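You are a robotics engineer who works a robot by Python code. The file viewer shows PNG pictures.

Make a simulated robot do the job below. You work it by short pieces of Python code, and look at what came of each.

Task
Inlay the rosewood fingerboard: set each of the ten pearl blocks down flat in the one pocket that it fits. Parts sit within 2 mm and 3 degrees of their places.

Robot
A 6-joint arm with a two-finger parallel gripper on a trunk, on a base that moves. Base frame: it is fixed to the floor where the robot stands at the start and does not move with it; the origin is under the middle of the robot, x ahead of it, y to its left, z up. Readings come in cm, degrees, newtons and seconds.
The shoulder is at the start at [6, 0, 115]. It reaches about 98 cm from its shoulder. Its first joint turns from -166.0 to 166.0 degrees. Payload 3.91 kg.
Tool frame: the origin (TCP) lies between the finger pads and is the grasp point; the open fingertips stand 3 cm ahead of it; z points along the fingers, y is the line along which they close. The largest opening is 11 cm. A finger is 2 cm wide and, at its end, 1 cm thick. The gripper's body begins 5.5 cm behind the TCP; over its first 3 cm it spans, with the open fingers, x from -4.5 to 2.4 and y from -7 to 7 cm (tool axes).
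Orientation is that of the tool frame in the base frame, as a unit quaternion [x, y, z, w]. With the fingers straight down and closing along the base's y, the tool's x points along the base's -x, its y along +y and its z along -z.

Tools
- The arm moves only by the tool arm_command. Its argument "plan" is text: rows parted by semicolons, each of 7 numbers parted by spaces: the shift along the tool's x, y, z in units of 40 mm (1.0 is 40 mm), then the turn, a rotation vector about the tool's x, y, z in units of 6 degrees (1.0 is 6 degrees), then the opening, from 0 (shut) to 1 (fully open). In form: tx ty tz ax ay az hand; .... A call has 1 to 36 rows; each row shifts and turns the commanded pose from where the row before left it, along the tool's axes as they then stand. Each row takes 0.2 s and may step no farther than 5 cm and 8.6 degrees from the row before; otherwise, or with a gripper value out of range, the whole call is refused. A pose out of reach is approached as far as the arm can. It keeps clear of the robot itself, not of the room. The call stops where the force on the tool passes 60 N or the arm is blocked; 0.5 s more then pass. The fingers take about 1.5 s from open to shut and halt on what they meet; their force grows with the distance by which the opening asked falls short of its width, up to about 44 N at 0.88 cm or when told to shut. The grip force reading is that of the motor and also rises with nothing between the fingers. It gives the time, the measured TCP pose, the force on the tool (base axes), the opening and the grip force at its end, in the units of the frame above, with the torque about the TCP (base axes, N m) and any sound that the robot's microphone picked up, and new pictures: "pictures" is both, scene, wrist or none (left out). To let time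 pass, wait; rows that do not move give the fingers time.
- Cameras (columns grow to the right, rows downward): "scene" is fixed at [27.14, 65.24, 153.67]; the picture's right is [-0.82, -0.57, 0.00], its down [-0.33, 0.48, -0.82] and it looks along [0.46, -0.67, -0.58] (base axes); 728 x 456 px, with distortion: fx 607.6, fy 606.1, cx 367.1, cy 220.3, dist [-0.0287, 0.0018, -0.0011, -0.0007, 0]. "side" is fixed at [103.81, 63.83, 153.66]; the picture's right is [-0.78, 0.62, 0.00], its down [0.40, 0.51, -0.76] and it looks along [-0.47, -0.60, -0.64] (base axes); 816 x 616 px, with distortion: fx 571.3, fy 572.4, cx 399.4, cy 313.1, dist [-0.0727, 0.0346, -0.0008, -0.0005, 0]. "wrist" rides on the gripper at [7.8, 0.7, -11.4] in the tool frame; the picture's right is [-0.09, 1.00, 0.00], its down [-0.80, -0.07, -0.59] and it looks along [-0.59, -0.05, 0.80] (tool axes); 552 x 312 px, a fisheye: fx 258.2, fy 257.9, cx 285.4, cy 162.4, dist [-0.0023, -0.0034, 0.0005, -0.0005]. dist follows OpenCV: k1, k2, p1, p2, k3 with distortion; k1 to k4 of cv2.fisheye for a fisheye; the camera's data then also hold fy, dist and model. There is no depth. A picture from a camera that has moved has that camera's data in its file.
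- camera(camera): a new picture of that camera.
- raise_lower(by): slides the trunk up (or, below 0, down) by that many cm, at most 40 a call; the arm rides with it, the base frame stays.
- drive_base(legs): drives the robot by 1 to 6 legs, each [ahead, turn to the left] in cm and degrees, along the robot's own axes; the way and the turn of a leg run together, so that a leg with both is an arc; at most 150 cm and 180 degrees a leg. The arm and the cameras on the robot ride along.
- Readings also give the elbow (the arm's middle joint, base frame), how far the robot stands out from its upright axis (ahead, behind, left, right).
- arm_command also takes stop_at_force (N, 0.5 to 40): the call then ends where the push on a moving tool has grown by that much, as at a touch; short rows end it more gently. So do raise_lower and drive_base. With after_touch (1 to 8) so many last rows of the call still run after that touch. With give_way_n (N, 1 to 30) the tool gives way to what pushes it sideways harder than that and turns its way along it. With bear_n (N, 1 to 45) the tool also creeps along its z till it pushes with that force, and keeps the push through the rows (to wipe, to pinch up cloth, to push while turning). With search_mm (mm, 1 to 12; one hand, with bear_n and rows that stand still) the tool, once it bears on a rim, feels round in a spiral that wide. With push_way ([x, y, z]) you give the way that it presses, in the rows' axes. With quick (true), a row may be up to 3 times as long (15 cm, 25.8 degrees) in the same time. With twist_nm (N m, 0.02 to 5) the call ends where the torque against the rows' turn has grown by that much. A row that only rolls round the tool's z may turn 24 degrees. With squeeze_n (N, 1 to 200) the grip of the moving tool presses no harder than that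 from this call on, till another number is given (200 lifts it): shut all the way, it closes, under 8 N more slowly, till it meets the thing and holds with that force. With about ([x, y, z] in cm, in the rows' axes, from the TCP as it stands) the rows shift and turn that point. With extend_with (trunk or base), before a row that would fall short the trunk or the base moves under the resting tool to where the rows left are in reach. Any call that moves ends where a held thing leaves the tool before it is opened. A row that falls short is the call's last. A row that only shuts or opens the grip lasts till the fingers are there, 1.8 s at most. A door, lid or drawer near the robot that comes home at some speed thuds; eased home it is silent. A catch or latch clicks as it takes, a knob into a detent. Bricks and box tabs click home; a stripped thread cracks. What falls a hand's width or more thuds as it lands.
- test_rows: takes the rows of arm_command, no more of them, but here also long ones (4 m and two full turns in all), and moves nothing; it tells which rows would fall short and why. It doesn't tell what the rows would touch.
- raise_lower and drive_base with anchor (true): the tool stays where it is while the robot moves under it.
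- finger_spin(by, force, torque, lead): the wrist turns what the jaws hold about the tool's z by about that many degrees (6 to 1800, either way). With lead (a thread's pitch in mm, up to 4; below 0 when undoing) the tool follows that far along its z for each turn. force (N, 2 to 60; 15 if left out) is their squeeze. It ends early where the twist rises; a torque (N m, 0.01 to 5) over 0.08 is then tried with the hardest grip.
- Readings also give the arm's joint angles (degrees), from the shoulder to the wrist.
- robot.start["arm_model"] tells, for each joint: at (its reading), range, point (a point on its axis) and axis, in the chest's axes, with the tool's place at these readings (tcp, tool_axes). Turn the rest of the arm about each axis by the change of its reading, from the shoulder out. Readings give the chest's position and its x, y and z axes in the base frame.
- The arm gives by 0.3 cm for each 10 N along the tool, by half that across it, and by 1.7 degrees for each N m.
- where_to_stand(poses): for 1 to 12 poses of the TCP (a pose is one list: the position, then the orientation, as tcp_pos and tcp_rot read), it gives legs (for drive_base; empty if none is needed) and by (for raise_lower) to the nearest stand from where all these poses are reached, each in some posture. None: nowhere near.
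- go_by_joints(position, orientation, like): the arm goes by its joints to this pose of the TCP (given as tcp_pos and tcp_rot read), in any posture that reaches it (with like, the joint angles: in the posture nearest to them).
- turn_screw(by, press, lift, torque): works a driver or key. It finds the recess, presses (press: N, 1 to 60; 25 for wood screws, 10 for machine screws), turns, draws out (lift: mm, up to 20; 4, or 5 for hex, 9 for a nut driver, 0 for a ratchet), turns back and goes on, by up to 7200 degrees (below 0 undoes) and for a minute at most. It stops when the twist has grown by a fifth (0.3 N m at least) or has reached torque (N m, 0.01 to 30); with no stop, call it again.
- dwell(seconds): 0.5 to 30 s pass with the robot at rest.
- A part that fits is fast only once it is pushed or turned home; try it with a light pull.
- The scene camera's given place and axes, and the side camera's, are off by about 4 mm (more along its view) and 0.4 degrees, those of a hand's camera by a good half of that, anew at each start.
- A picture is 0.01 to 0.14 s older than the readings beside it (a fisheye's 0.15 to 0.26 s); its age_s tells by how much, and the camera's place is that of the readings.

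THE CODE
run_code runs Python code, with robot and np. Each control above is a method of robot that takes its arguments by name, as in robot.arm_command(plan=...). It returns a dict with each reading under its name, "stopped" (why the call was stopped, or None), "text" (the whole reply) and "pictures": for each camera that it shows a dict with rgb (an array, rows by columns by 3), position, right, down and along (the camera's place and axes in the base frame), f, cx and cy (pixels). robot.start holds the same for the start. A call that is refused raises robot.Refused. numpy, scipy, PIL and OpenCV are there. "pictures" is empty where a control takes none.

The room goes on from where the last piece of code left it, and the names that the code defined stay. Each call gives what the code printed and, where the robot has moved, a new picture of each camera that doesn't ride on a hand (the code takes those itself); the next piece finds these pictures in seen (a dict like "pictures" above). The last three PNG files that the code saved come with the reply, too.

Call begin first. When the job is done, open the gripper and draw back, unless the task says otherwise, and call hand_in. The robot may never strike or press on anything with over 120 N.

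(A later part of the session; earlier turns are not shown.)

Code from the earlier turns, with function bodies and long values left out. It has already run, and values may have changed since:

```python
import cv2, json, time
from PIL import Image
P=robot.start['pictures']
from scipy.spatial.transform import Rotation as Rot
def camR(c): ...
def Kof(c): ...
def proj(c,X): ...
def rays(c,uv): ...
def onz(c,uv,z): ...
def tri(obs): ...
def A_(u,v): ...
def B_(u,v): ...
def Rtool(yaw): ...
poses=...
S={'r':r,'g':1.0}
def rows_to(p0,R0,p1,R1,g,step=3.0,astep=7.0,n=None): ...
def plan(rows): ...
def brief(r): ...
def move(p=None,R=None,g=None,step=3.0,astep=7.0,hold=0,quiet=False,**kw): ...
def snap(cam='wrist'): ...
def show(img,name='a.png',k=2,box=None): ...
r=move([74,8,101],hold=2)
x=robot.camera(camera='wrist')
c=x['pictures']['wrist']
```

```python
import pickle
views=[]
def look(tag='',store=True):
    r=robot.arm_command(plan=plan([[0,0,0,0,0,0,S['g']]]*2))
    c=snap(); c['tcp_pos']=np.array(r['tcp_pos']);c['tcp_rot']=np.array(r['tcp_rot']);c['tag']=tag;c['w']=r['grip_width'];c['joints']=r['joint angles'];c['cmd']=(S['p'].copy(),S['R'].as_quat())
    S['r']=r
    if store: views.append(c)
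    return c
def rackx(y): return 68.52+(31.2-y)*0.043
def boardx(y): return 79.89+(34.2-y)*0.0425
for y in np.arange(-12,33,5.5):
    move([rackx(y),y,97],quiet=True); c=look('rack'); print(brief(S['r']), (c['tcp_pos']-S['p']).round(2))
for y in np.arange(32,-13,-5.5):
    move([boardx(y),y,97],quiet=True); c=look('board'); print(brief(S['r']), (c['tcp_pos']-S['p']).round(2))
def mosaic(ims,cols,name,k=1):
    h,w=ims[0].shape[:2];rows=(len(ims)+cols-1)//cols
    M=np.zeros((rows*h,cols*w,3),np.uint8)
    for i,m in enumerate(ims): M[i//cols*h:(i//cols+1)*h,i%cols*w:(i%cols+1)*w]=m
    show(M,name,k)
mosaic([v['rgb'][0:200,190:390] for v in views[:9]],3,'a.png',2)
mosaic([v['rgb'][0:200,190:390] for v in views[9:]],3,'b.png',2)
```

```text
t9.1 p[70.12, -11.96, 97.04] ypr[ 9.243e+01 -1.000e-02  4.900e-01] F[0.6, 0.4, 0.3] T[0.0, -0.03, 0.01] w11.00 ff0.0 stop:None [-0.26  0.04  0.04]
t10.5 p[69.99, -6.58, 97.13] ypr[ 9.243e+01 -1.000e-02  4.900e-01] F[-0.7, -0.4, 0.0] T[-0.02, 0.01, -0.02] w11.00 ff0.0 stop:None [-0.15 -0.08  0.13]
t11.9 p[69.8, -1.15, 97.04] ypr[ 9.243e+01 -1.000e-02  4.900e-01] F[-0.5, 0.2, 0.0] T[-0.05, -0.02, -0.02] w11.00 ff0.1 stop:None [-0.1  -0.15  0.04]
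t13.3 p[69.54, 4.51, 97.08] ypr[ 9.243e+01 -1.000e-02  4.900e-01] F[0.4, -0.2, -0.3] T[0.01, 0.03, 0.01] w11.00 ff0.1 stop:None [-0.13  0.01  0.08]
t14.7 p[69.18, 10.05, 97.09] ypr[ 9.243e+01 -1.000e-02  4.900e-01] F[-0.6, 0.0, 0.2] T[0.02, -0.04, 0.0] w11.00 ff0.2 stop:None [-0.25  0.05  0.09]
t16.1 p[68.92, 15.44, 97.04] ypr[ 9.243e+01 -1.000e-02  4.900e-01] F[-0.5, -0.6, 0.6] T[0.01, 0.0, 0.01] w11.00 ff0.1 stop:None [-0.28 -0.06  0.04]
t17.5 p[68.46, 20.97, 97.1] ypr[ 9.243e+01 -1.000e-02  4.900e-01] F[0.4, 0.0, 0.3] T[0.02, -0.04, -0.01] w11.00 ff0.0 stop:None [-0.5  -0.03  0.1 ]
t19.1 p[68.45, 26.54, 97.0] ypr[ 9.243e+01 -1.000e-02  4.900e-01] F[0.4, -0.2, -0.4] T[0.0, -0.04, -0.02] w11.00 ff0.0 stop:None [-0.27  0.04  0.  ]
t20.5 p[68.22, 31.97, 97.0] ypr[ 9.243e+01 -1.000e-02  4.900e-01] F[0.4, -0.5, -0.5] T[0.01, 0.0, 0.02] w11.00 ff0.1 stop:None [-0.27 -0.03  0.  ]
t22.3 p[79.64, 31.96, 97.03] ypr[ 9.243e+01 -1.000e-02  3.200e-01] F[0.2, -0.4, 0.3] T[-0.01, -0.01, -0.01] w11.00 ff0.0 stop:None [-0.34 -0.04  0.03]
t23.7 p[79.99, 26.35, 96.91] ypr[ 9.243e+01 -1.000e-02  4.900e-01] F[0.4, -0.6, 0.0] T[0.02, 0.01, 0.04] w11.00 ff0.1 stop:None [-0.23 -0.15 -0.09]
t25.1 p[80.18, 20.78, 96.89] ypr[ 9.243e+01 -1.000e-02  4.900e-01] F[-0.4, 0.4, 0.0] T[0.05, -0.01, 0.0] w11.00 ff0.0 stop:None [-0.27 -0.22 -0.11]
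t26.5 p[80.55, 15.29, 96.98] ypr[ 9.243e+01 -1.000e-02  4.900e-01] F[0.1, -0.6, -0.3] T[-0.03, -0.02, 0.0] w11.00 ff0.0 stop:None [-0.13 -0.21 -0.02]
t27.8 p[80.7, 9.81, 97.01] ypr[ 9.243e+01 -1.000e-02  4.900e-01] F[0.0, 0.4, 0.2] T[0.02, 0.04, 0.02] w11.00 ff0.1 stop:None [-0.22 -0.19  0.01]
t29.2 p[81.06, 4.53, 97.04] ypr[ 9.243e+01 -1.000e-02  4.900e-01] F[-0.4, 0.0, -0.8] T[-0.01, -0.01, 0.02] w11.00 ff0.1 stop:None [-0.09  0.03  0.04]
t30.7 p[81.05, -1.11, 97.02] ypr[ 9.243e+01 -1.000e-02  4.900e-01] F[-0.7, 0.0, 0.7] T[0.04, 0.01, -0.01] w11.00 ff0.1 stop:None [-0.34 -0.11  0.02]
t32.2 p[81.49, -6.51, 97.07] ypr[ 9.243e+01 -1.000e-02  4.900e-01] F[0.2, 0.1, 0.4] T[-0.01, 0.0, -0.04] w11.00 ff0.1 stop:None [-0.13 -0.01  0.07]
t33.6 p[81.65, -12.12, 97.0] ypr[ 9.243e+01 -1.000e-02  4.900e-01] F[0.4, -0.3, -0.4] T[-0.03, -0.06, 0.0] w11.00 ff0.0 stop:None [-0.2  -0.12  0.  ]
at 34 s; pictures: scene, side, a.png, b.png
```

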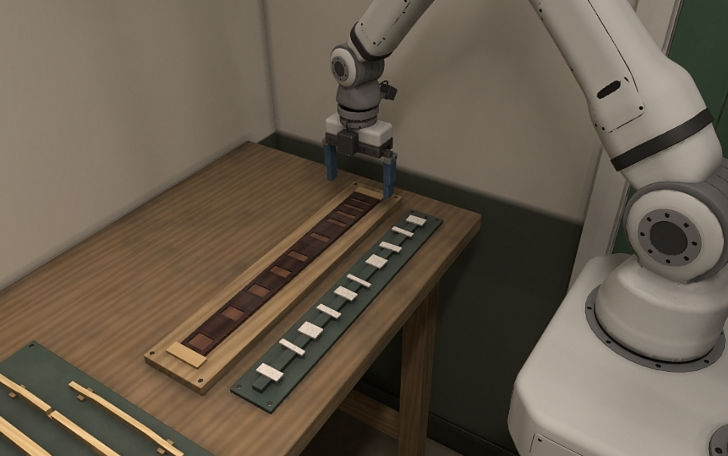

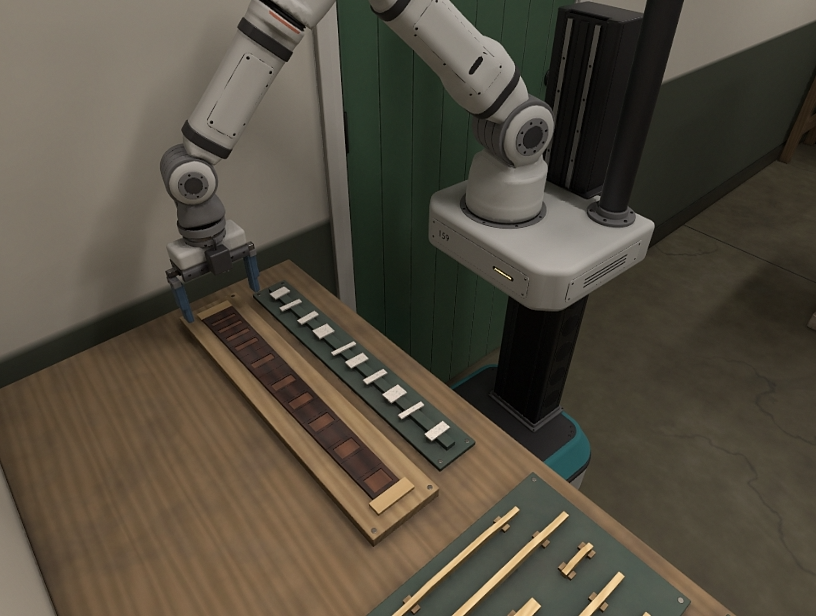

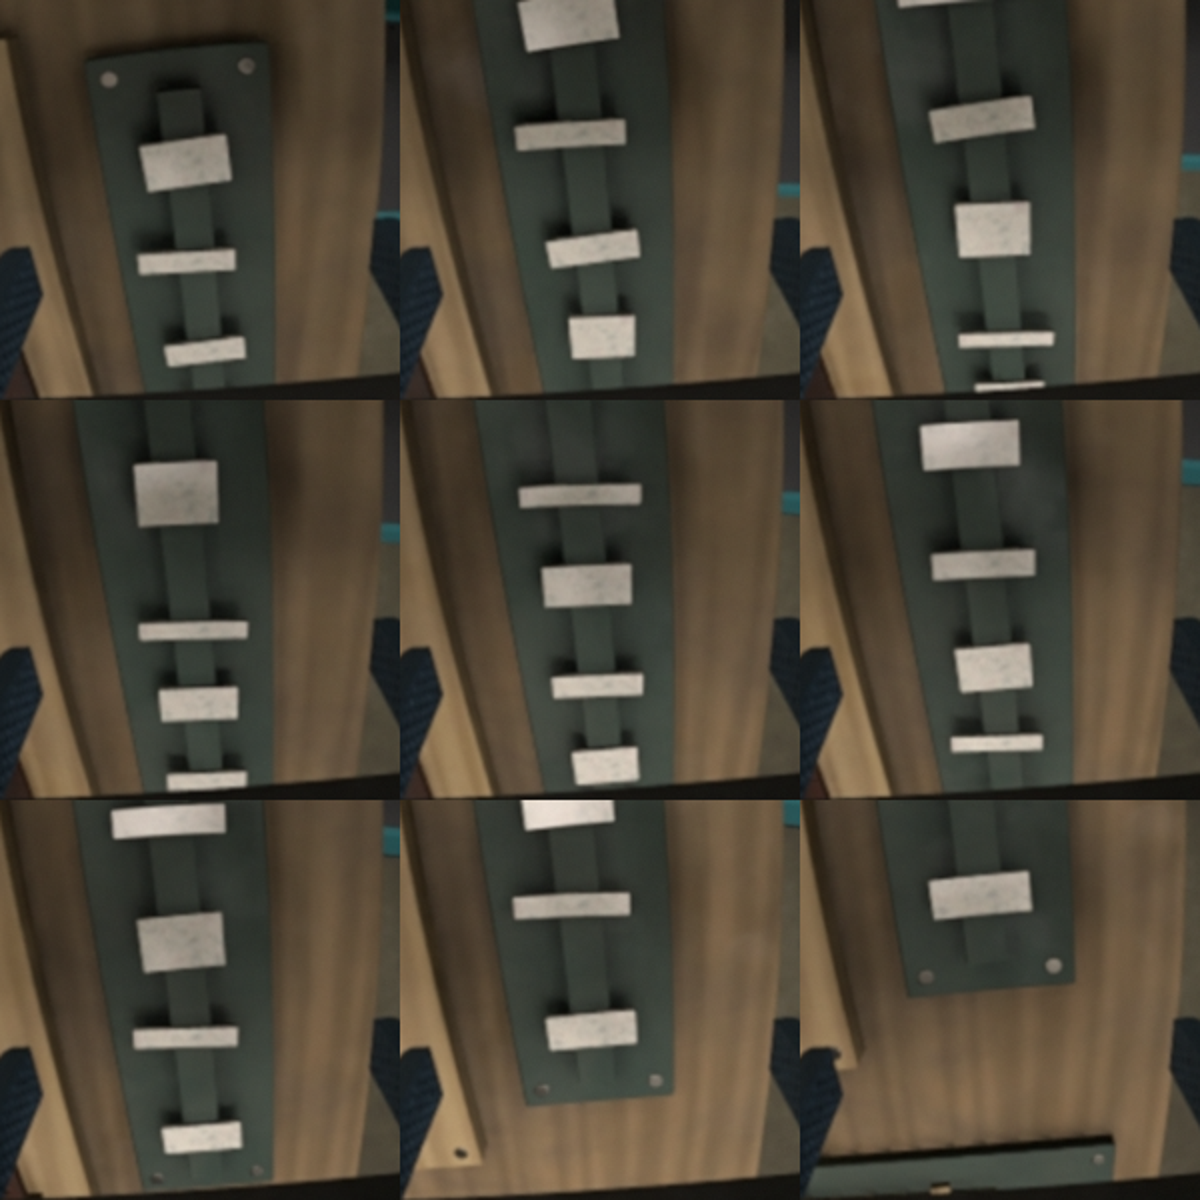

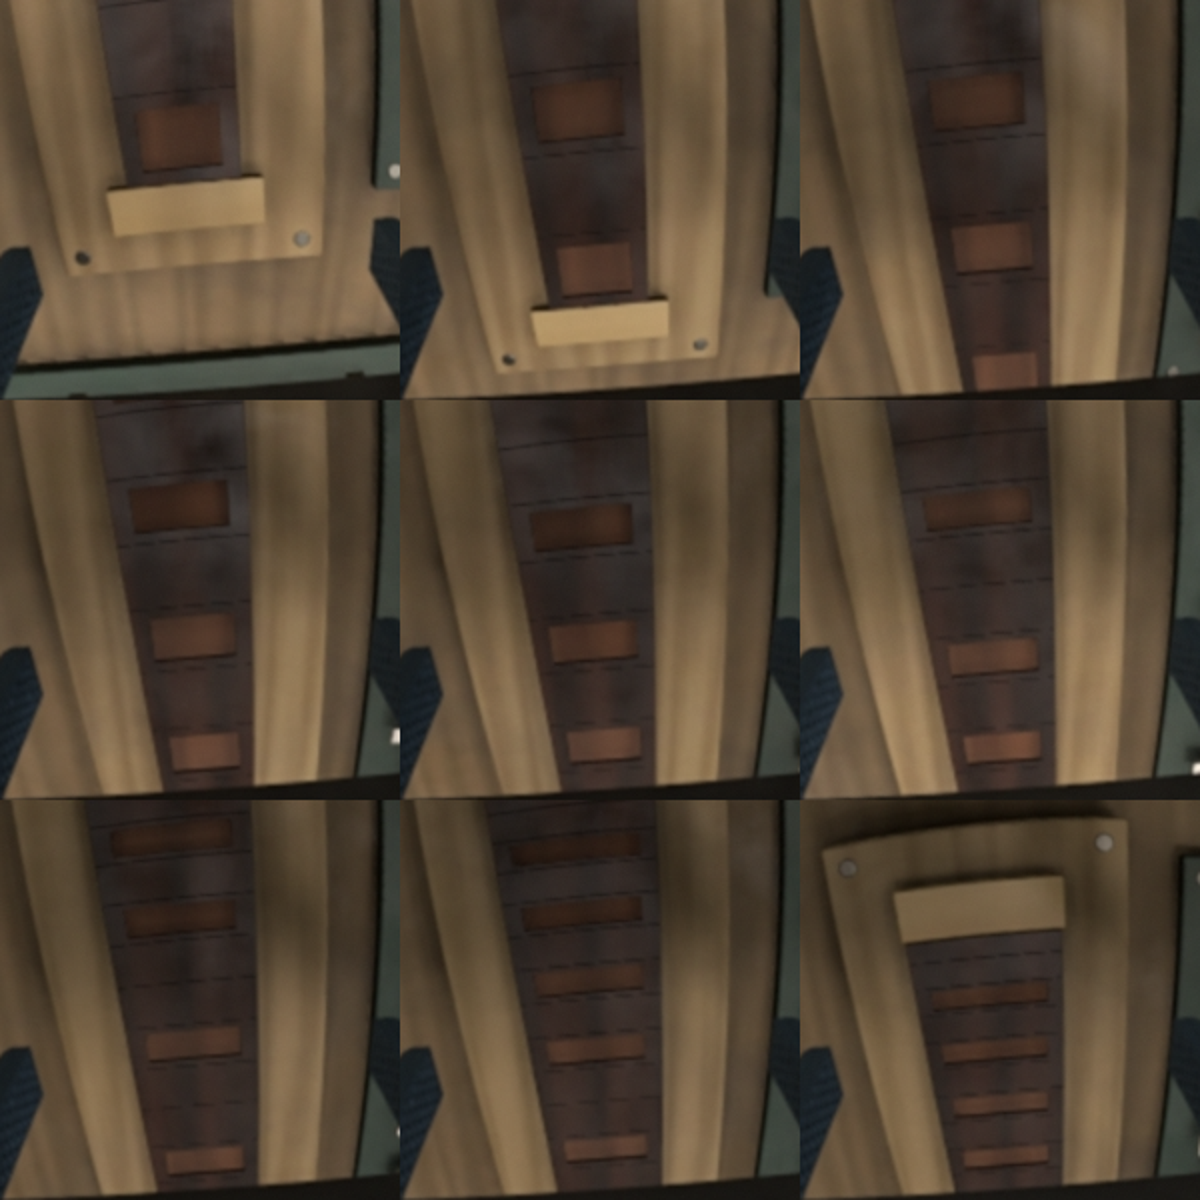

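```python
def Rt(yaw,pitch=0.0):   # pitch: turn about base y
    return Rot.from_euler('y',pitch,degrees=True)*Rtool(yaw)
move([78,-6,100],quiet=True)
move([76,-6,97.5],Rt(2.5,-0.5),quiet=True)
for y in np.arange(-10,31,8):
    for x in (rackx(y)+1,boardx(y)+1):
        move([x,y,97.5],quiet=True); c=look('y0'); print(brief(S['r']), (c['tcp_pos']-S['p']).round(2))
move([76,26,98],Rt(-87.5,-0.5),quiet=True)
for y in np.arange(28,-16,-7):
    for x in (rackx(y),boardx(y)):
        move([x,y,97],quiet=True); c=look('y-90'); print(brief(S['r']), (c['tcp_pos']-S['p']).round(2))
print(len(views))
mosaic([v['rgb'][0:210,100:480] for v in views[18:30]],3,'a.png',1)
mosaic([v['rgb'][0:200,190:390] for v in views[30:]],4,'b.png',2)
```

```text
t39.4 p[71.12, -9.99, 97.64] ypr[ 2.41 -0.    0.11] F[0.0, -0.4, 0.7] T[0.03, -0.01, 0.01] w11.00 ff0.0 stop:None [-0.17  0.01  0.14]
t41.2 p[82.7, -10.1, 97.49] ypr[ 2.41 -0.    0.11] F[0.6, -0.4, -0.4] T[0.02, -0.01, 0.0] w11.00 ff0.0 stop:None [-0.07 -0.1  -0.01]
t43.2 p[70.69, -2.12, 97.48] ypr[ 2.52 -0.23 -0.01] F[-0.2, 0.4, 0.1] T[-0.04, 0.04, 0.0] w11.00 ff0.1 stop:None [-0.26 -0.12 -0.02]
t45.0 p[82.2, -2.17, 97.57] ypr[ 2.52 -0.23 -0.01] F[0.7, -0.6, 0.3] T[-0.01, -0.01, -0.02] w11.00 ff0.0 stop:None [-0.23 -0.17  0.07]
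t47.0 p[70.42, 5.73, 97.61] ypr[ 2.52 -0.23 -0.01] F[0.8, -0.6, -0.1] T[0.0, 0.0, 0.02] w11.00 ff0.1 stop:None [-0.18 -0.27  0.11]
t48.7 p[81.93, 5.85, 97.32] ypr[ 2.52 -0.23 -0.12] F[0.1, -0.6, 0.2] T[-0.02, -0.02, -0.03] w11.00 ff0.1 stop:None [-0.16 -0.15 -0.18]
t50.8 p[70.21, 13.88, 97.55] ypr[ 2.52 -0.23 -0.12] F[-0.5, 0.4, 0.9] T[0.0, -0.01, 0.03] w11.00 ff0.0 stop:None [-0.05 -0.12  0.05]
t52.6 p[81.7, 14.0, 97.4] ypr[ 2.52 -0.23 -0.12] F[0.6, -0.1, -0.2] T[-0.01, 0.0, -0.01] w11.00 ff0.1 stop:None [-0.05  0.   -0.1 ]
t54.6 p[69.69, 21.81, 97.49] ypr[ 2.41 -0.23 -0.12] F[-0.8, 0.0, -0.3] T[-0.03, 0.03, 0.0] w11.00 ff0.1 stop:None [-0.23 -0.19 -0.01]
t56.4 p[81.15, 21.68, 97.43] ypr[ 2.52 -0.23 -0.01] F[0.2, -0.2, 0.7] T[0.0, -0.03, 0.0] w11.00 ff0.1 stop:None [-0.26 -0.32 -0.07]
t58.4 p[69.34, 29.69, 97.42] ypr[ 2.52 -0.11 -0.  ] F[0.1, -0.3, 0.0] T[-0.01, -0.02, -0.01] w11.00 ff0.0 stop:None [-0.23 -0.31 -0.08]
t60.3 p[80.74, 29.78, 97.23] ypr[ 2.52 -0.23 -0.12] F[-0.2, -0.5, 0.5] T[0.02, 0.0, 0.0] w11.00 ff0.1 stop:None [-0.33 -0.22 -0.27]
t64.9 p[68.48, 27.74, 96.83] ypr[-87.41  -0.16  -0.  ] F[0.1, -0.1, -0.6] T[0.01, 0.02, -0.03] w11.00 ff0.0 stop:None [-0.18 -0.26 -0.17]
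t66.8 p[80.0, 27.77, 96.94] ypr[-8.741e+01 -1.000e-02  3.200e-01] F[-0.1, 0.1, 0.4] T[0.0, 0.01, -0.03] w11.00 ff0.1 stop:None [-0.15 -0.23 -0.06]
t68.8 p[68.78, 20.83, 97.09] ypr[-87.57  -0.09   0.24] F[1.1, -0.3, 0.1] T[-0.03, 0.01, 0.03] w11.00 ff0.1 stop:None [-0.18 -0.17  0.09]
t70.6 p[80.18, 20.77, 96.93] ypr[-87.57  -0.09   0.24] F[0.1, 0.7, 0.2] T[-0.01, 0.0, -0.03] w11.00 ff0.1 stop:None [-0.27 -0.23 -0.07]
t72.7 p[69.02, 13.87, 96.92] ypr[-8.741e+01  8.000e-02  2.400e-01] F[-0.7, 0.8, 0.2] T[-0.02, 0.01, -0.01] w11.00 ff0.1 stop:None [-0.24 -0.13 -0.08]
t74.5 p[80.58, 13.73, 96.97] ypr[-8.741e+01  8.000e-02  2.400e-01] F[-0.9, 0.5, 0.0] T[0.01, -0.01, 0.03] w11.00 ff0.1 stop:None [-0.17 -0.27 -0.03]
t76.5 p[69.38, 6.8, 97.05] ypr[-8.741e+01  7.000e-02  4.100e-01] F[-0.5, -0.6, -0.8] T[-0.01, 0.01, 0.01] w11.00 ff0.1 stop:None [-0.18 -0.2   0.05]
t78.3 p[80.87, 6.64, 96.81] ypr[-8.741e+01  7.000e-02  4.100e-01] F[0.2, 0.2, -0.4] T[0.0, 0.03, 0.01] w11.00 ff0.1 stop:None [-0.18 -0.36 -0.19]
t80.4 p[69.61, -0.27, 96.85] ypr[-8.741e+01  7.000e-02  4.100e-01] F[-0.9, -1.0, -0.2] T[-0.05, 0.0, 0.0] w11.00 ff0.2 stop:None [-0.25 -0.27 -0.15]
t82.2 p[81.35, -0.22, 96.65] ypr[-8.741e+01  7.000e-02  4.100e-01] F[0.9, -0.3, 0.0] T[0.03, -0.02, 0.0] w11.00 ff0.1 stop:None [ 0.01 -0.22 -0.35]
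t84.2 p[70.03, -7.22, 96.88] ypr[-8.741e+01  8.000e-02  2.400e-01] F[0.3, 0.0, 0.4] T[-0.02, 0.05, 0.0] w11.00 ff0.1 stop:None [-0.13 -0.22 -0.12]
t86.0 p[81.46, -7.25, 96.8] ypr[-8.741e+01  8.000e-02  2.400e-01] F[-0.1, -0.1, 0.6] T[0.02, 0.02, 0.0] w11.00 ff0.1 stop:None [-0.18 -0.25 -0.2 ]
t88.0 p[70.34, -14.31, 96.95] ypr[-8.741e+01 -1.000e-02  3.200e-01] F[0.5, -1.1, 0.0] T[0.01, -0.02, -0.02] w11.00 ff0.0 stop:None [-0.12 -0.31 -0.05]
t89.8 p[81.86, -14.3, 96.65] ypr[-8.741e+01 -1.000e-02  3.200e-01] F[-0.3, -0.3, 1.0] T[-0.01, -0.01, 0.01] w11.00 ff0.0 stop:None [-0.08 -0.3  -0.35]
44
at 90 s; pictures: scene, side, a.png, b.png
```

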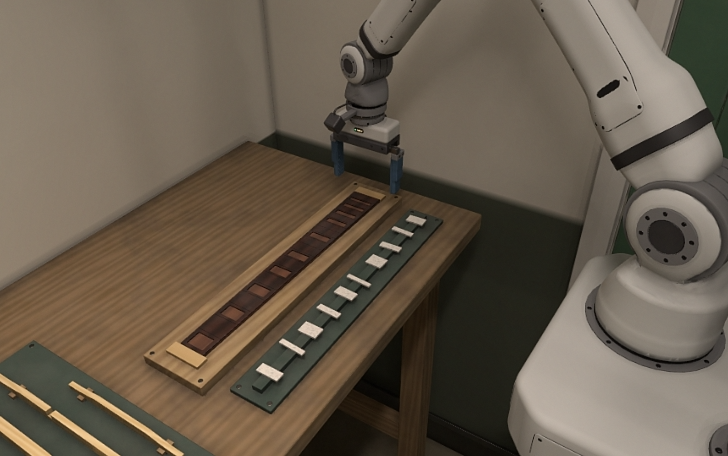

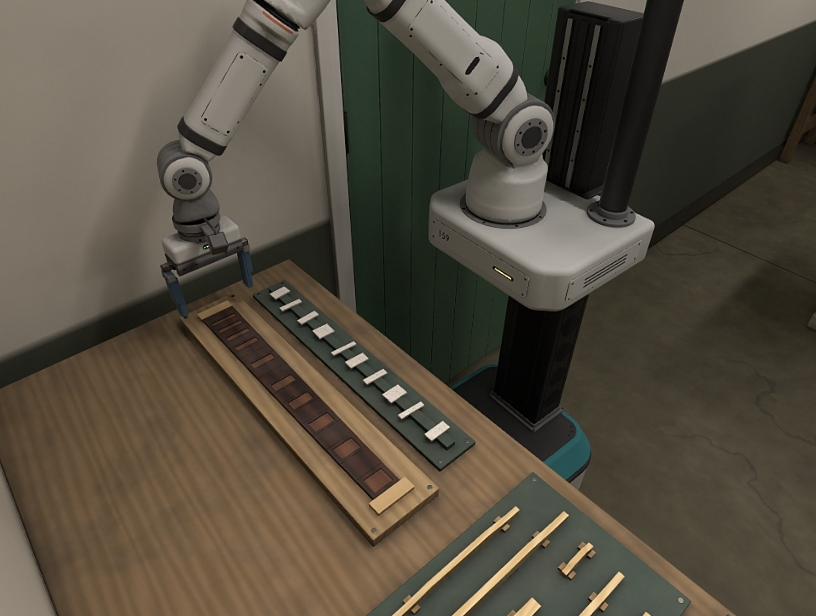

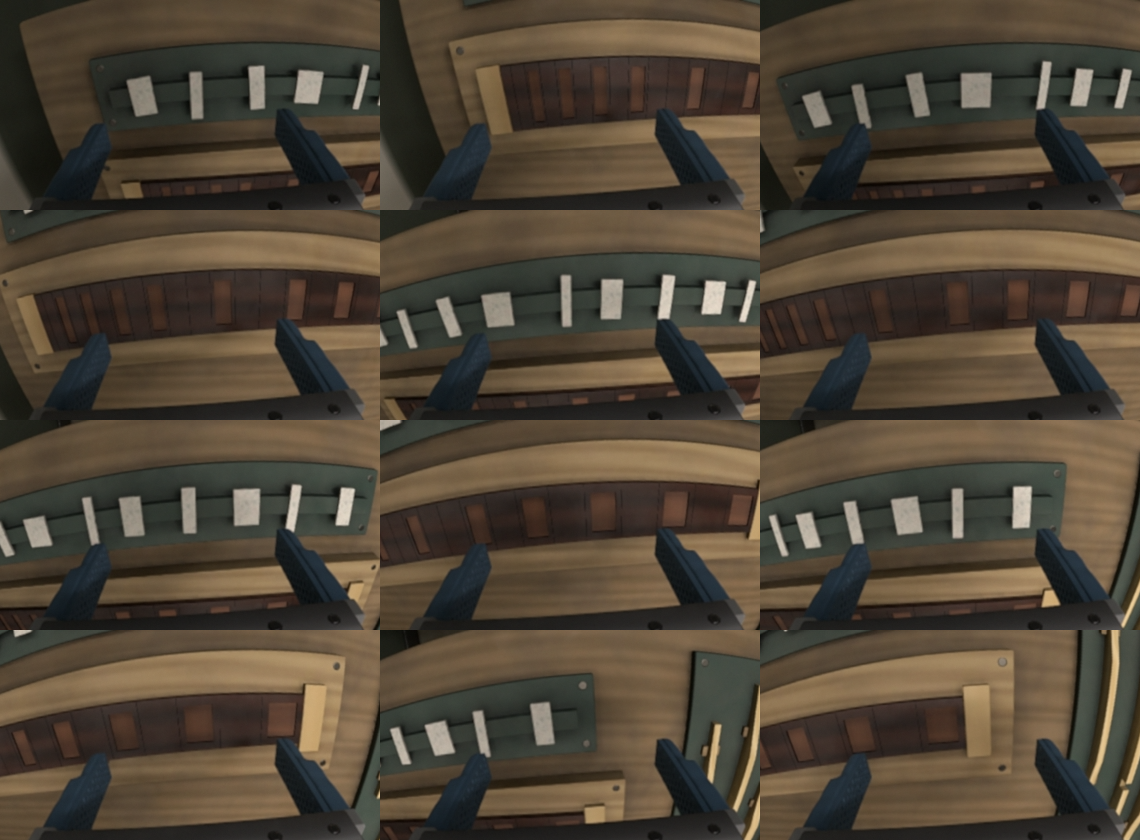

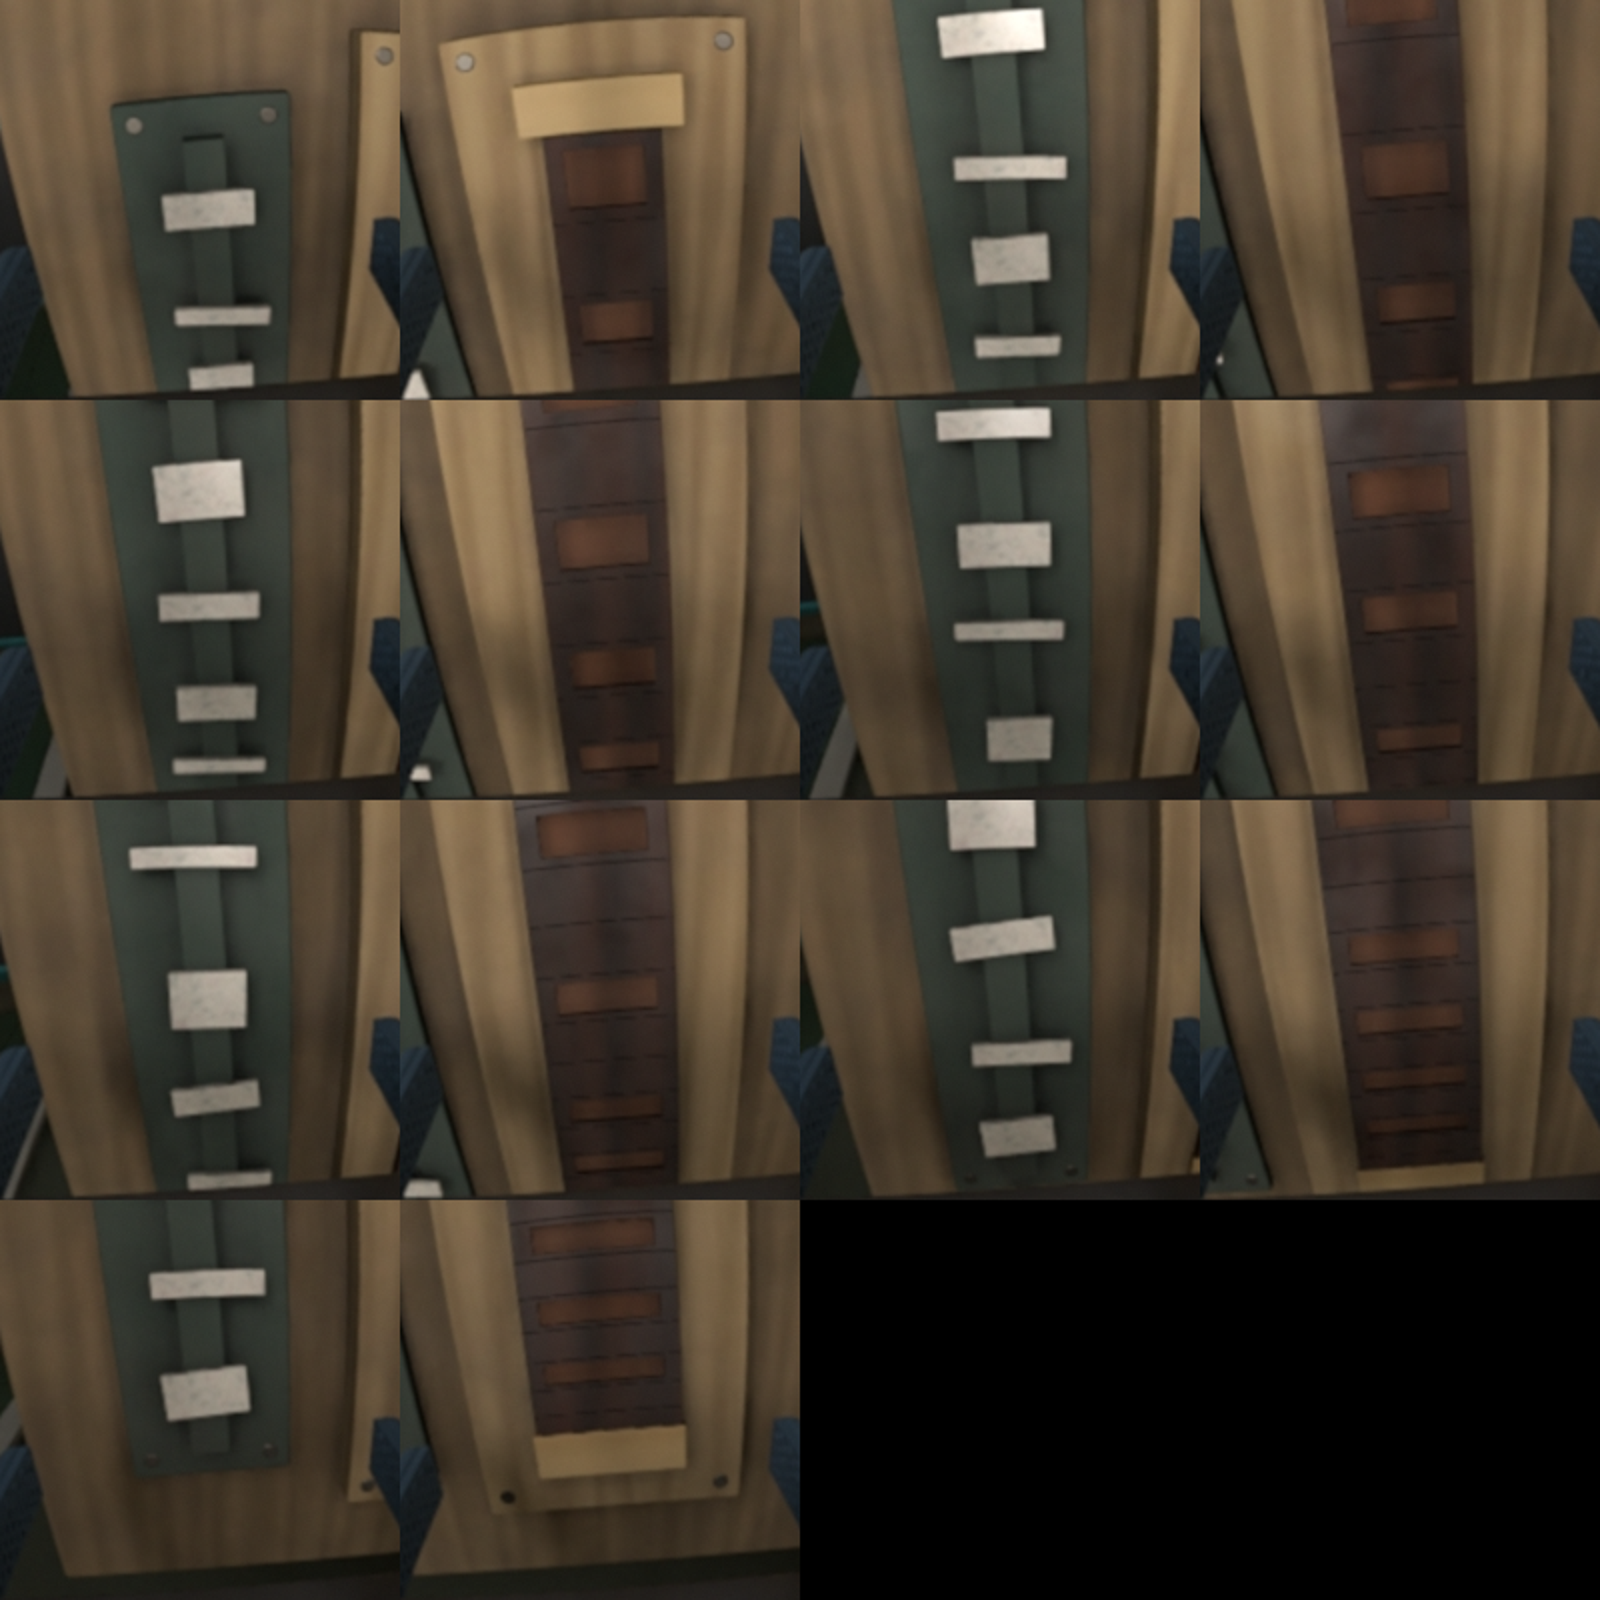

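```python
pickle.dump(views,open('views0.pkl','wb'))
from scipy import ndimage as ndi
def ortho(c,x0,x1,y0,y1,z,s=0.025,img=None,ang=0):
    # picture: columns = -y ... rows = -x  (as seen from the robot)
    ys=np.arange(y1,y0,-s);xs=np.arange(x1,x0,-s)
    Y,X=np.meshgrid(ys,xs)
    uv=proj(c,np.c_[X.ravel(),Y.ravel(),np.full(X.size,z)]).astype(np.float32)
    return cv2.remap(c['rgb'] if img is None else img,uv[:,0].reshape(X.shape),uv[:,1].reshape(X.shape),cv2.INTER_CUBIC)
# static mask of the gripper (open)
stack=np.array([v['rgb'] for v in views]).astype(float)
med=np.median(stack,0).astype(np.uint8)
gm=np.ones((312,552),np.uint8)
cv2.fillPoly(gm,[np.array([(0,312),(0,200),(135,195),(165,147),(190,118),(210,118),(216,145),(200,195),(390,180),(370,135),(371,104),(395,104),(420,128),(465,175),(552,175),(552,312)])],0)
yy,xx=np.mgrid[:312,:552]; gm[np.hypot(xx-285.4,yy-162.4)>255]=0; gm[:3]=0
show((med*(0.5+0.5*gm[...,None])).astype(np.uint8),'c.png',2)
det=[]
for i,v in enumerate(views):
    im=v['rgb'].astype(float); 
    m=(im.min(2)>105)&(im[...,2]/im[...,0]>0.82)&(gm>0)
    lab,n=ndi.label(m)
    for k in range(1,n+1):
        mk=lab==k
        if mk.sum()<120 or (ndi.binary_dilation(mk,iterations=2)&(gm==0)).any(): continue
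        vv,uu=np.nonzero(mk); X=onz(v,np.c_[uu,vv],90.1)
        cx,cy=X[:,:2].mean(0)
        if abs(cx-rackx(cy))>1.2 or not -16<cy<30: continue
        (a,b),(w,h),an=cv2.minAreaRect((X[:,:2]*100).astype(np.float32))
        if w<h: w,h,an=h,w,an+90
        an=(an+90)%180-90
        det.append((i,cx,cy,w/100,h/100,an,uu.mean(),vv.mean()))
det=np.array(det);o=np.argsort(-det[:,2]);det=det[o]
grp=np.r_[0,np.cumsum(np.abs(np.diff(det[:,2]))>1.5)]
B0=[]
for g in range(grp.max()+1):
    d=det[grp==g]; X,e=tri([(views[int(q[0])],q[6:8]) for q in d])
    print(g,len(d),X.round(2),np.median(d[:,1:6],0).round(2),np.abs(e).mean().round(2)); B0.append(np.median(d[:,1:6],0))
ims=[ortho(views[i],76,86,y-6,y+6,90.6) for i,y in [(9,28),(10,22),(12,12),(14,1),(16,-9),(17,-12)]]
mosaic([np.clip(m*1.8,0,255).astype(np.uint8) for m in ims],3,'a.png',1)
```

```text
code8:20: RuntimeWarning: divide by zero encountered in divide
  m=(im.min(2)>105)&(im[...,2]/im[...,0]>0.82)&(gm>0)
code8:20: RuntimeWarning: invalid value encountered in divide
  m=(im.min(2)>105)&(im[...,2]/im[...,0]>0.82)&(gm>0)
0 10 [68.75 27.69 89.94] [68.76 27.68  3.55  1.53  2.6 ] 2.31
1 9 [69.21 22.5  90.02] [69.14 22.51  4.12  0.87 -0.99] 2.24
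2 11 [69.21 18.53 90.  ] [69.2  18.53  3.05  2.11  2.51] 2.31
3 12 [69.42 13.89 89.99] [69.42 13.81  3.84  1.07 -0.14] 2.26
4 14 [69.59  9.37 89.92] [69.58  9.29  3.35  1.65 -0.2 ] 2.05
5 11 [69.66  5.74 89.83] [69.61  5.71  4.27  0.75 -1.48] 2.44
6 12 [70.05  0.12 89.83] [70.07  0.17  2.87  2.34 -0.2 ] 2.58
7 12 [70.2  -4.41 89.93] [70.22 -4.43  3.64  1.25  5.76] 2.39
8 9 [70.84 -9.32 89.9 ] [70.87 -9.32  3.95  0.91  0.38] 2.61
9 8 [ 70.72 -13.59  89.89] [ 70.72 -13.5    3.15   1.8    5.57] 2.01
at 90 s; pictures: c.png, a.png
```

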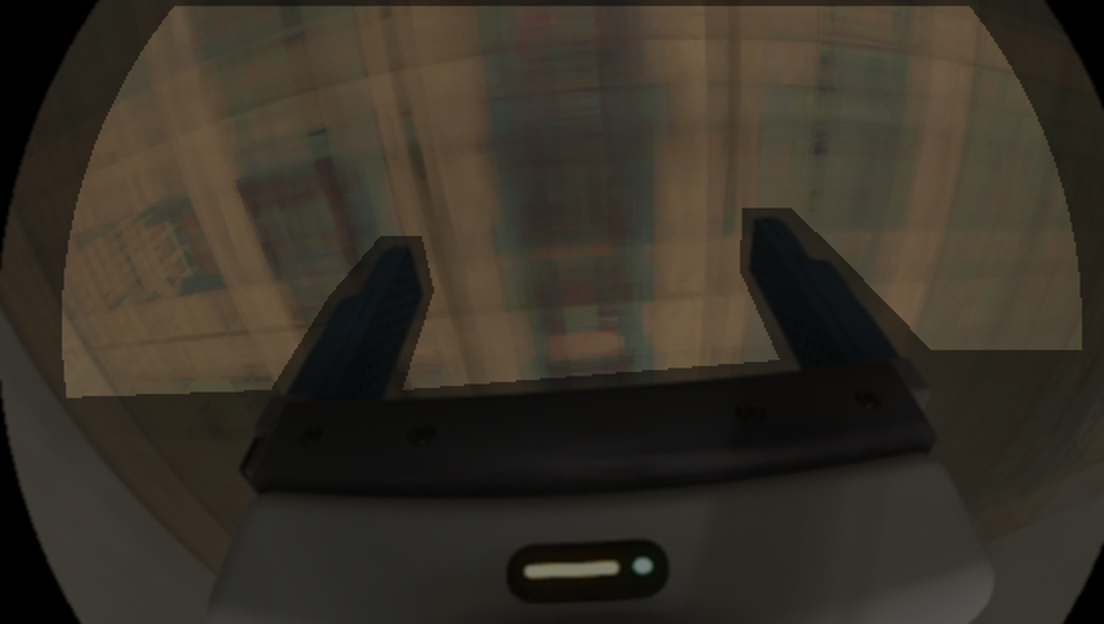

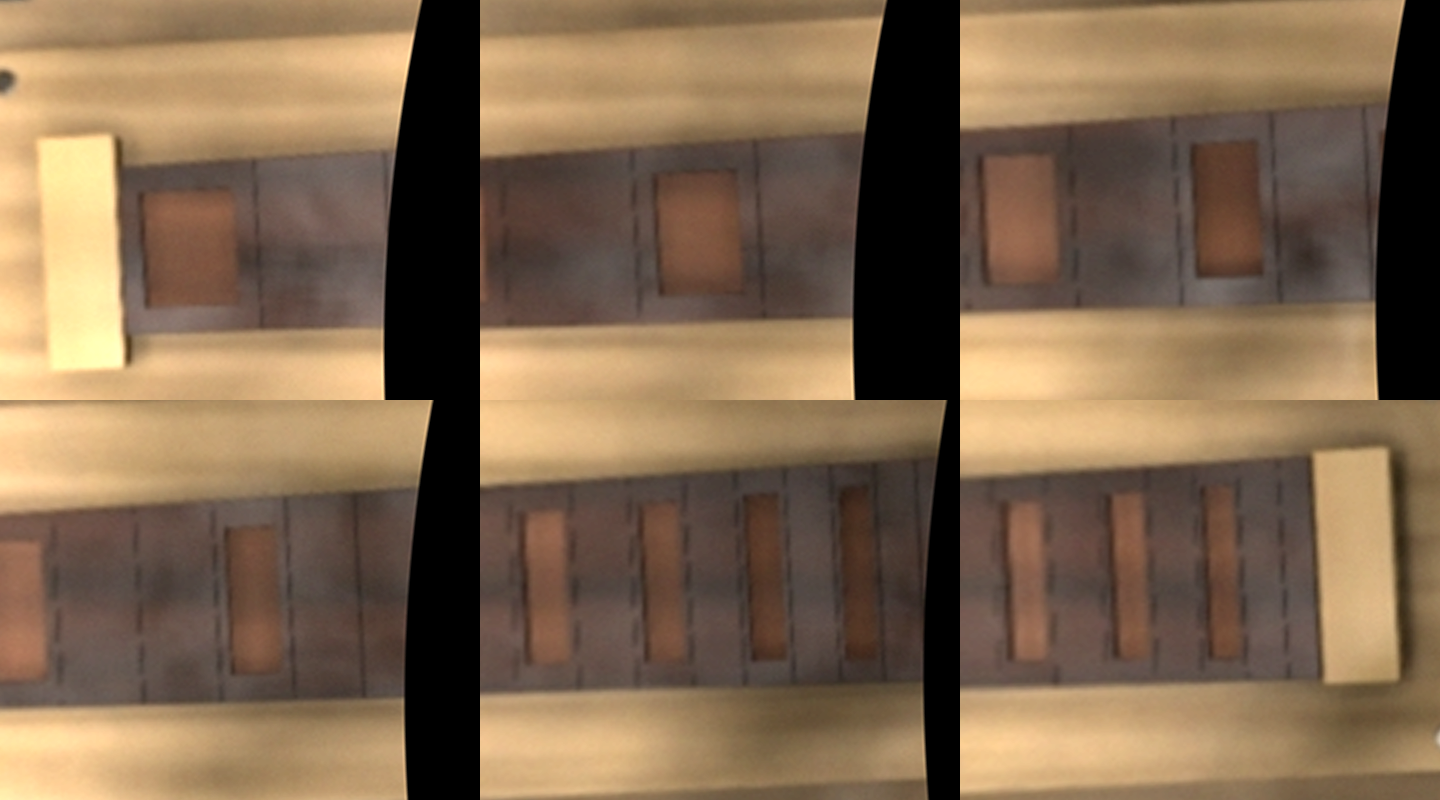

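```python
Rs=[];ps=[]
for v in views:
    Rt_=Rot.from_quat(v['tcp_rot']); Rs.append((Rt_.inv()*Rot.from_matrix(camR(v).T)).as_quat()); ps.append(Rt_.inv().apply(v['position']-v['tcp_pos']))
HE_R=Rot.from_quat(Rs).mean();HE_p=np.mean(ps,0);print(HE_R.as_matrix().T.round(4),HE_p.round(3),np.std(ps,0).round(3))
# rough pockets + other lines from ortho mosaic
def bigortho(z,idx,x0,x1,y0,y1,s=0.04):
    acc=0;wt=0
    for i in idx:
        v=views[i]; w=gm*np.exp(-((xx-285)/90.)**2-((yy-50)/50.)**2)+gm*1e-6
        W=ortho(v,x0,x1,y0,y1,z,s,img=w.astype(np.float32)).clip(0)**2
        acc=acc+ortho(v,x0,x1,y0,y1,z,s).astype(float)*W[...,None];wt=wt+W
    return (acc/np.maximum(wt,1e-20)[...,None])
O=bigortho(90.45,range(9,18),74,89,-21,37)
O2=bigortho(89.0,range(0,9),63,76,-21,37)
show(np.clip(np.vstack([O,O2])*1.5,0,255).astype(np.uint8),'a.png',1)
q=O[...,0]-O[...,2]; 
m=(O[...,0]/np.maximum(O[...,2],1)>1.55)&(O[...,0]/np.maximum(O[...,1],1)>1.45)
lab,n=ndi.label(ndi.binary_opening(m,iterations=2));P0=[]
for k in range(1,n+1):
    vv,uu=np.nonzero(lab==k)
    if len(vv)<1000: continue
    X=np.c_[89-vv*.04,37-uu*.04]
    (a,b),(w,h),an=cv2.minAreaRect((X*100).astype(np.float32))
    if w<h: w,h,an=h,w,an+90
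    an=(an+90)%180-90
    P0.append((a/100,b/100,w/100,h/100,an))
P0=np.array(sorted(P0,key=lambda t:-t[1]));print(P0.round(2))
```

```text
[[-8.820e-02  9.961e-01 -2.000e-04]
 [-8.009e-01 -7.100e-02 -5.946e-01]
 [-5.923e-01 -5.220e-02  8.040e-01]] [  7.766   0.694 -11.479] [0.094 0.108 0.081]
[[ 79.71  29.2    2.49   2.     7.91]
 [ 80.07  22.34   2.12   1.7   12.72]
 [ 80.78  11.35   3.24   1.59   2.73]
 [ 81.46   6.76   2.33   1.36   3.18]
 [ 81.3   -4.46   3.72   1.08   0.  ]
 [ 81.55 -10.06   4.04   0.83   2.73]
 [ 81.68 -12.41   4.25   0.73   2.12]]
at 90 s; pictures: a.png
```

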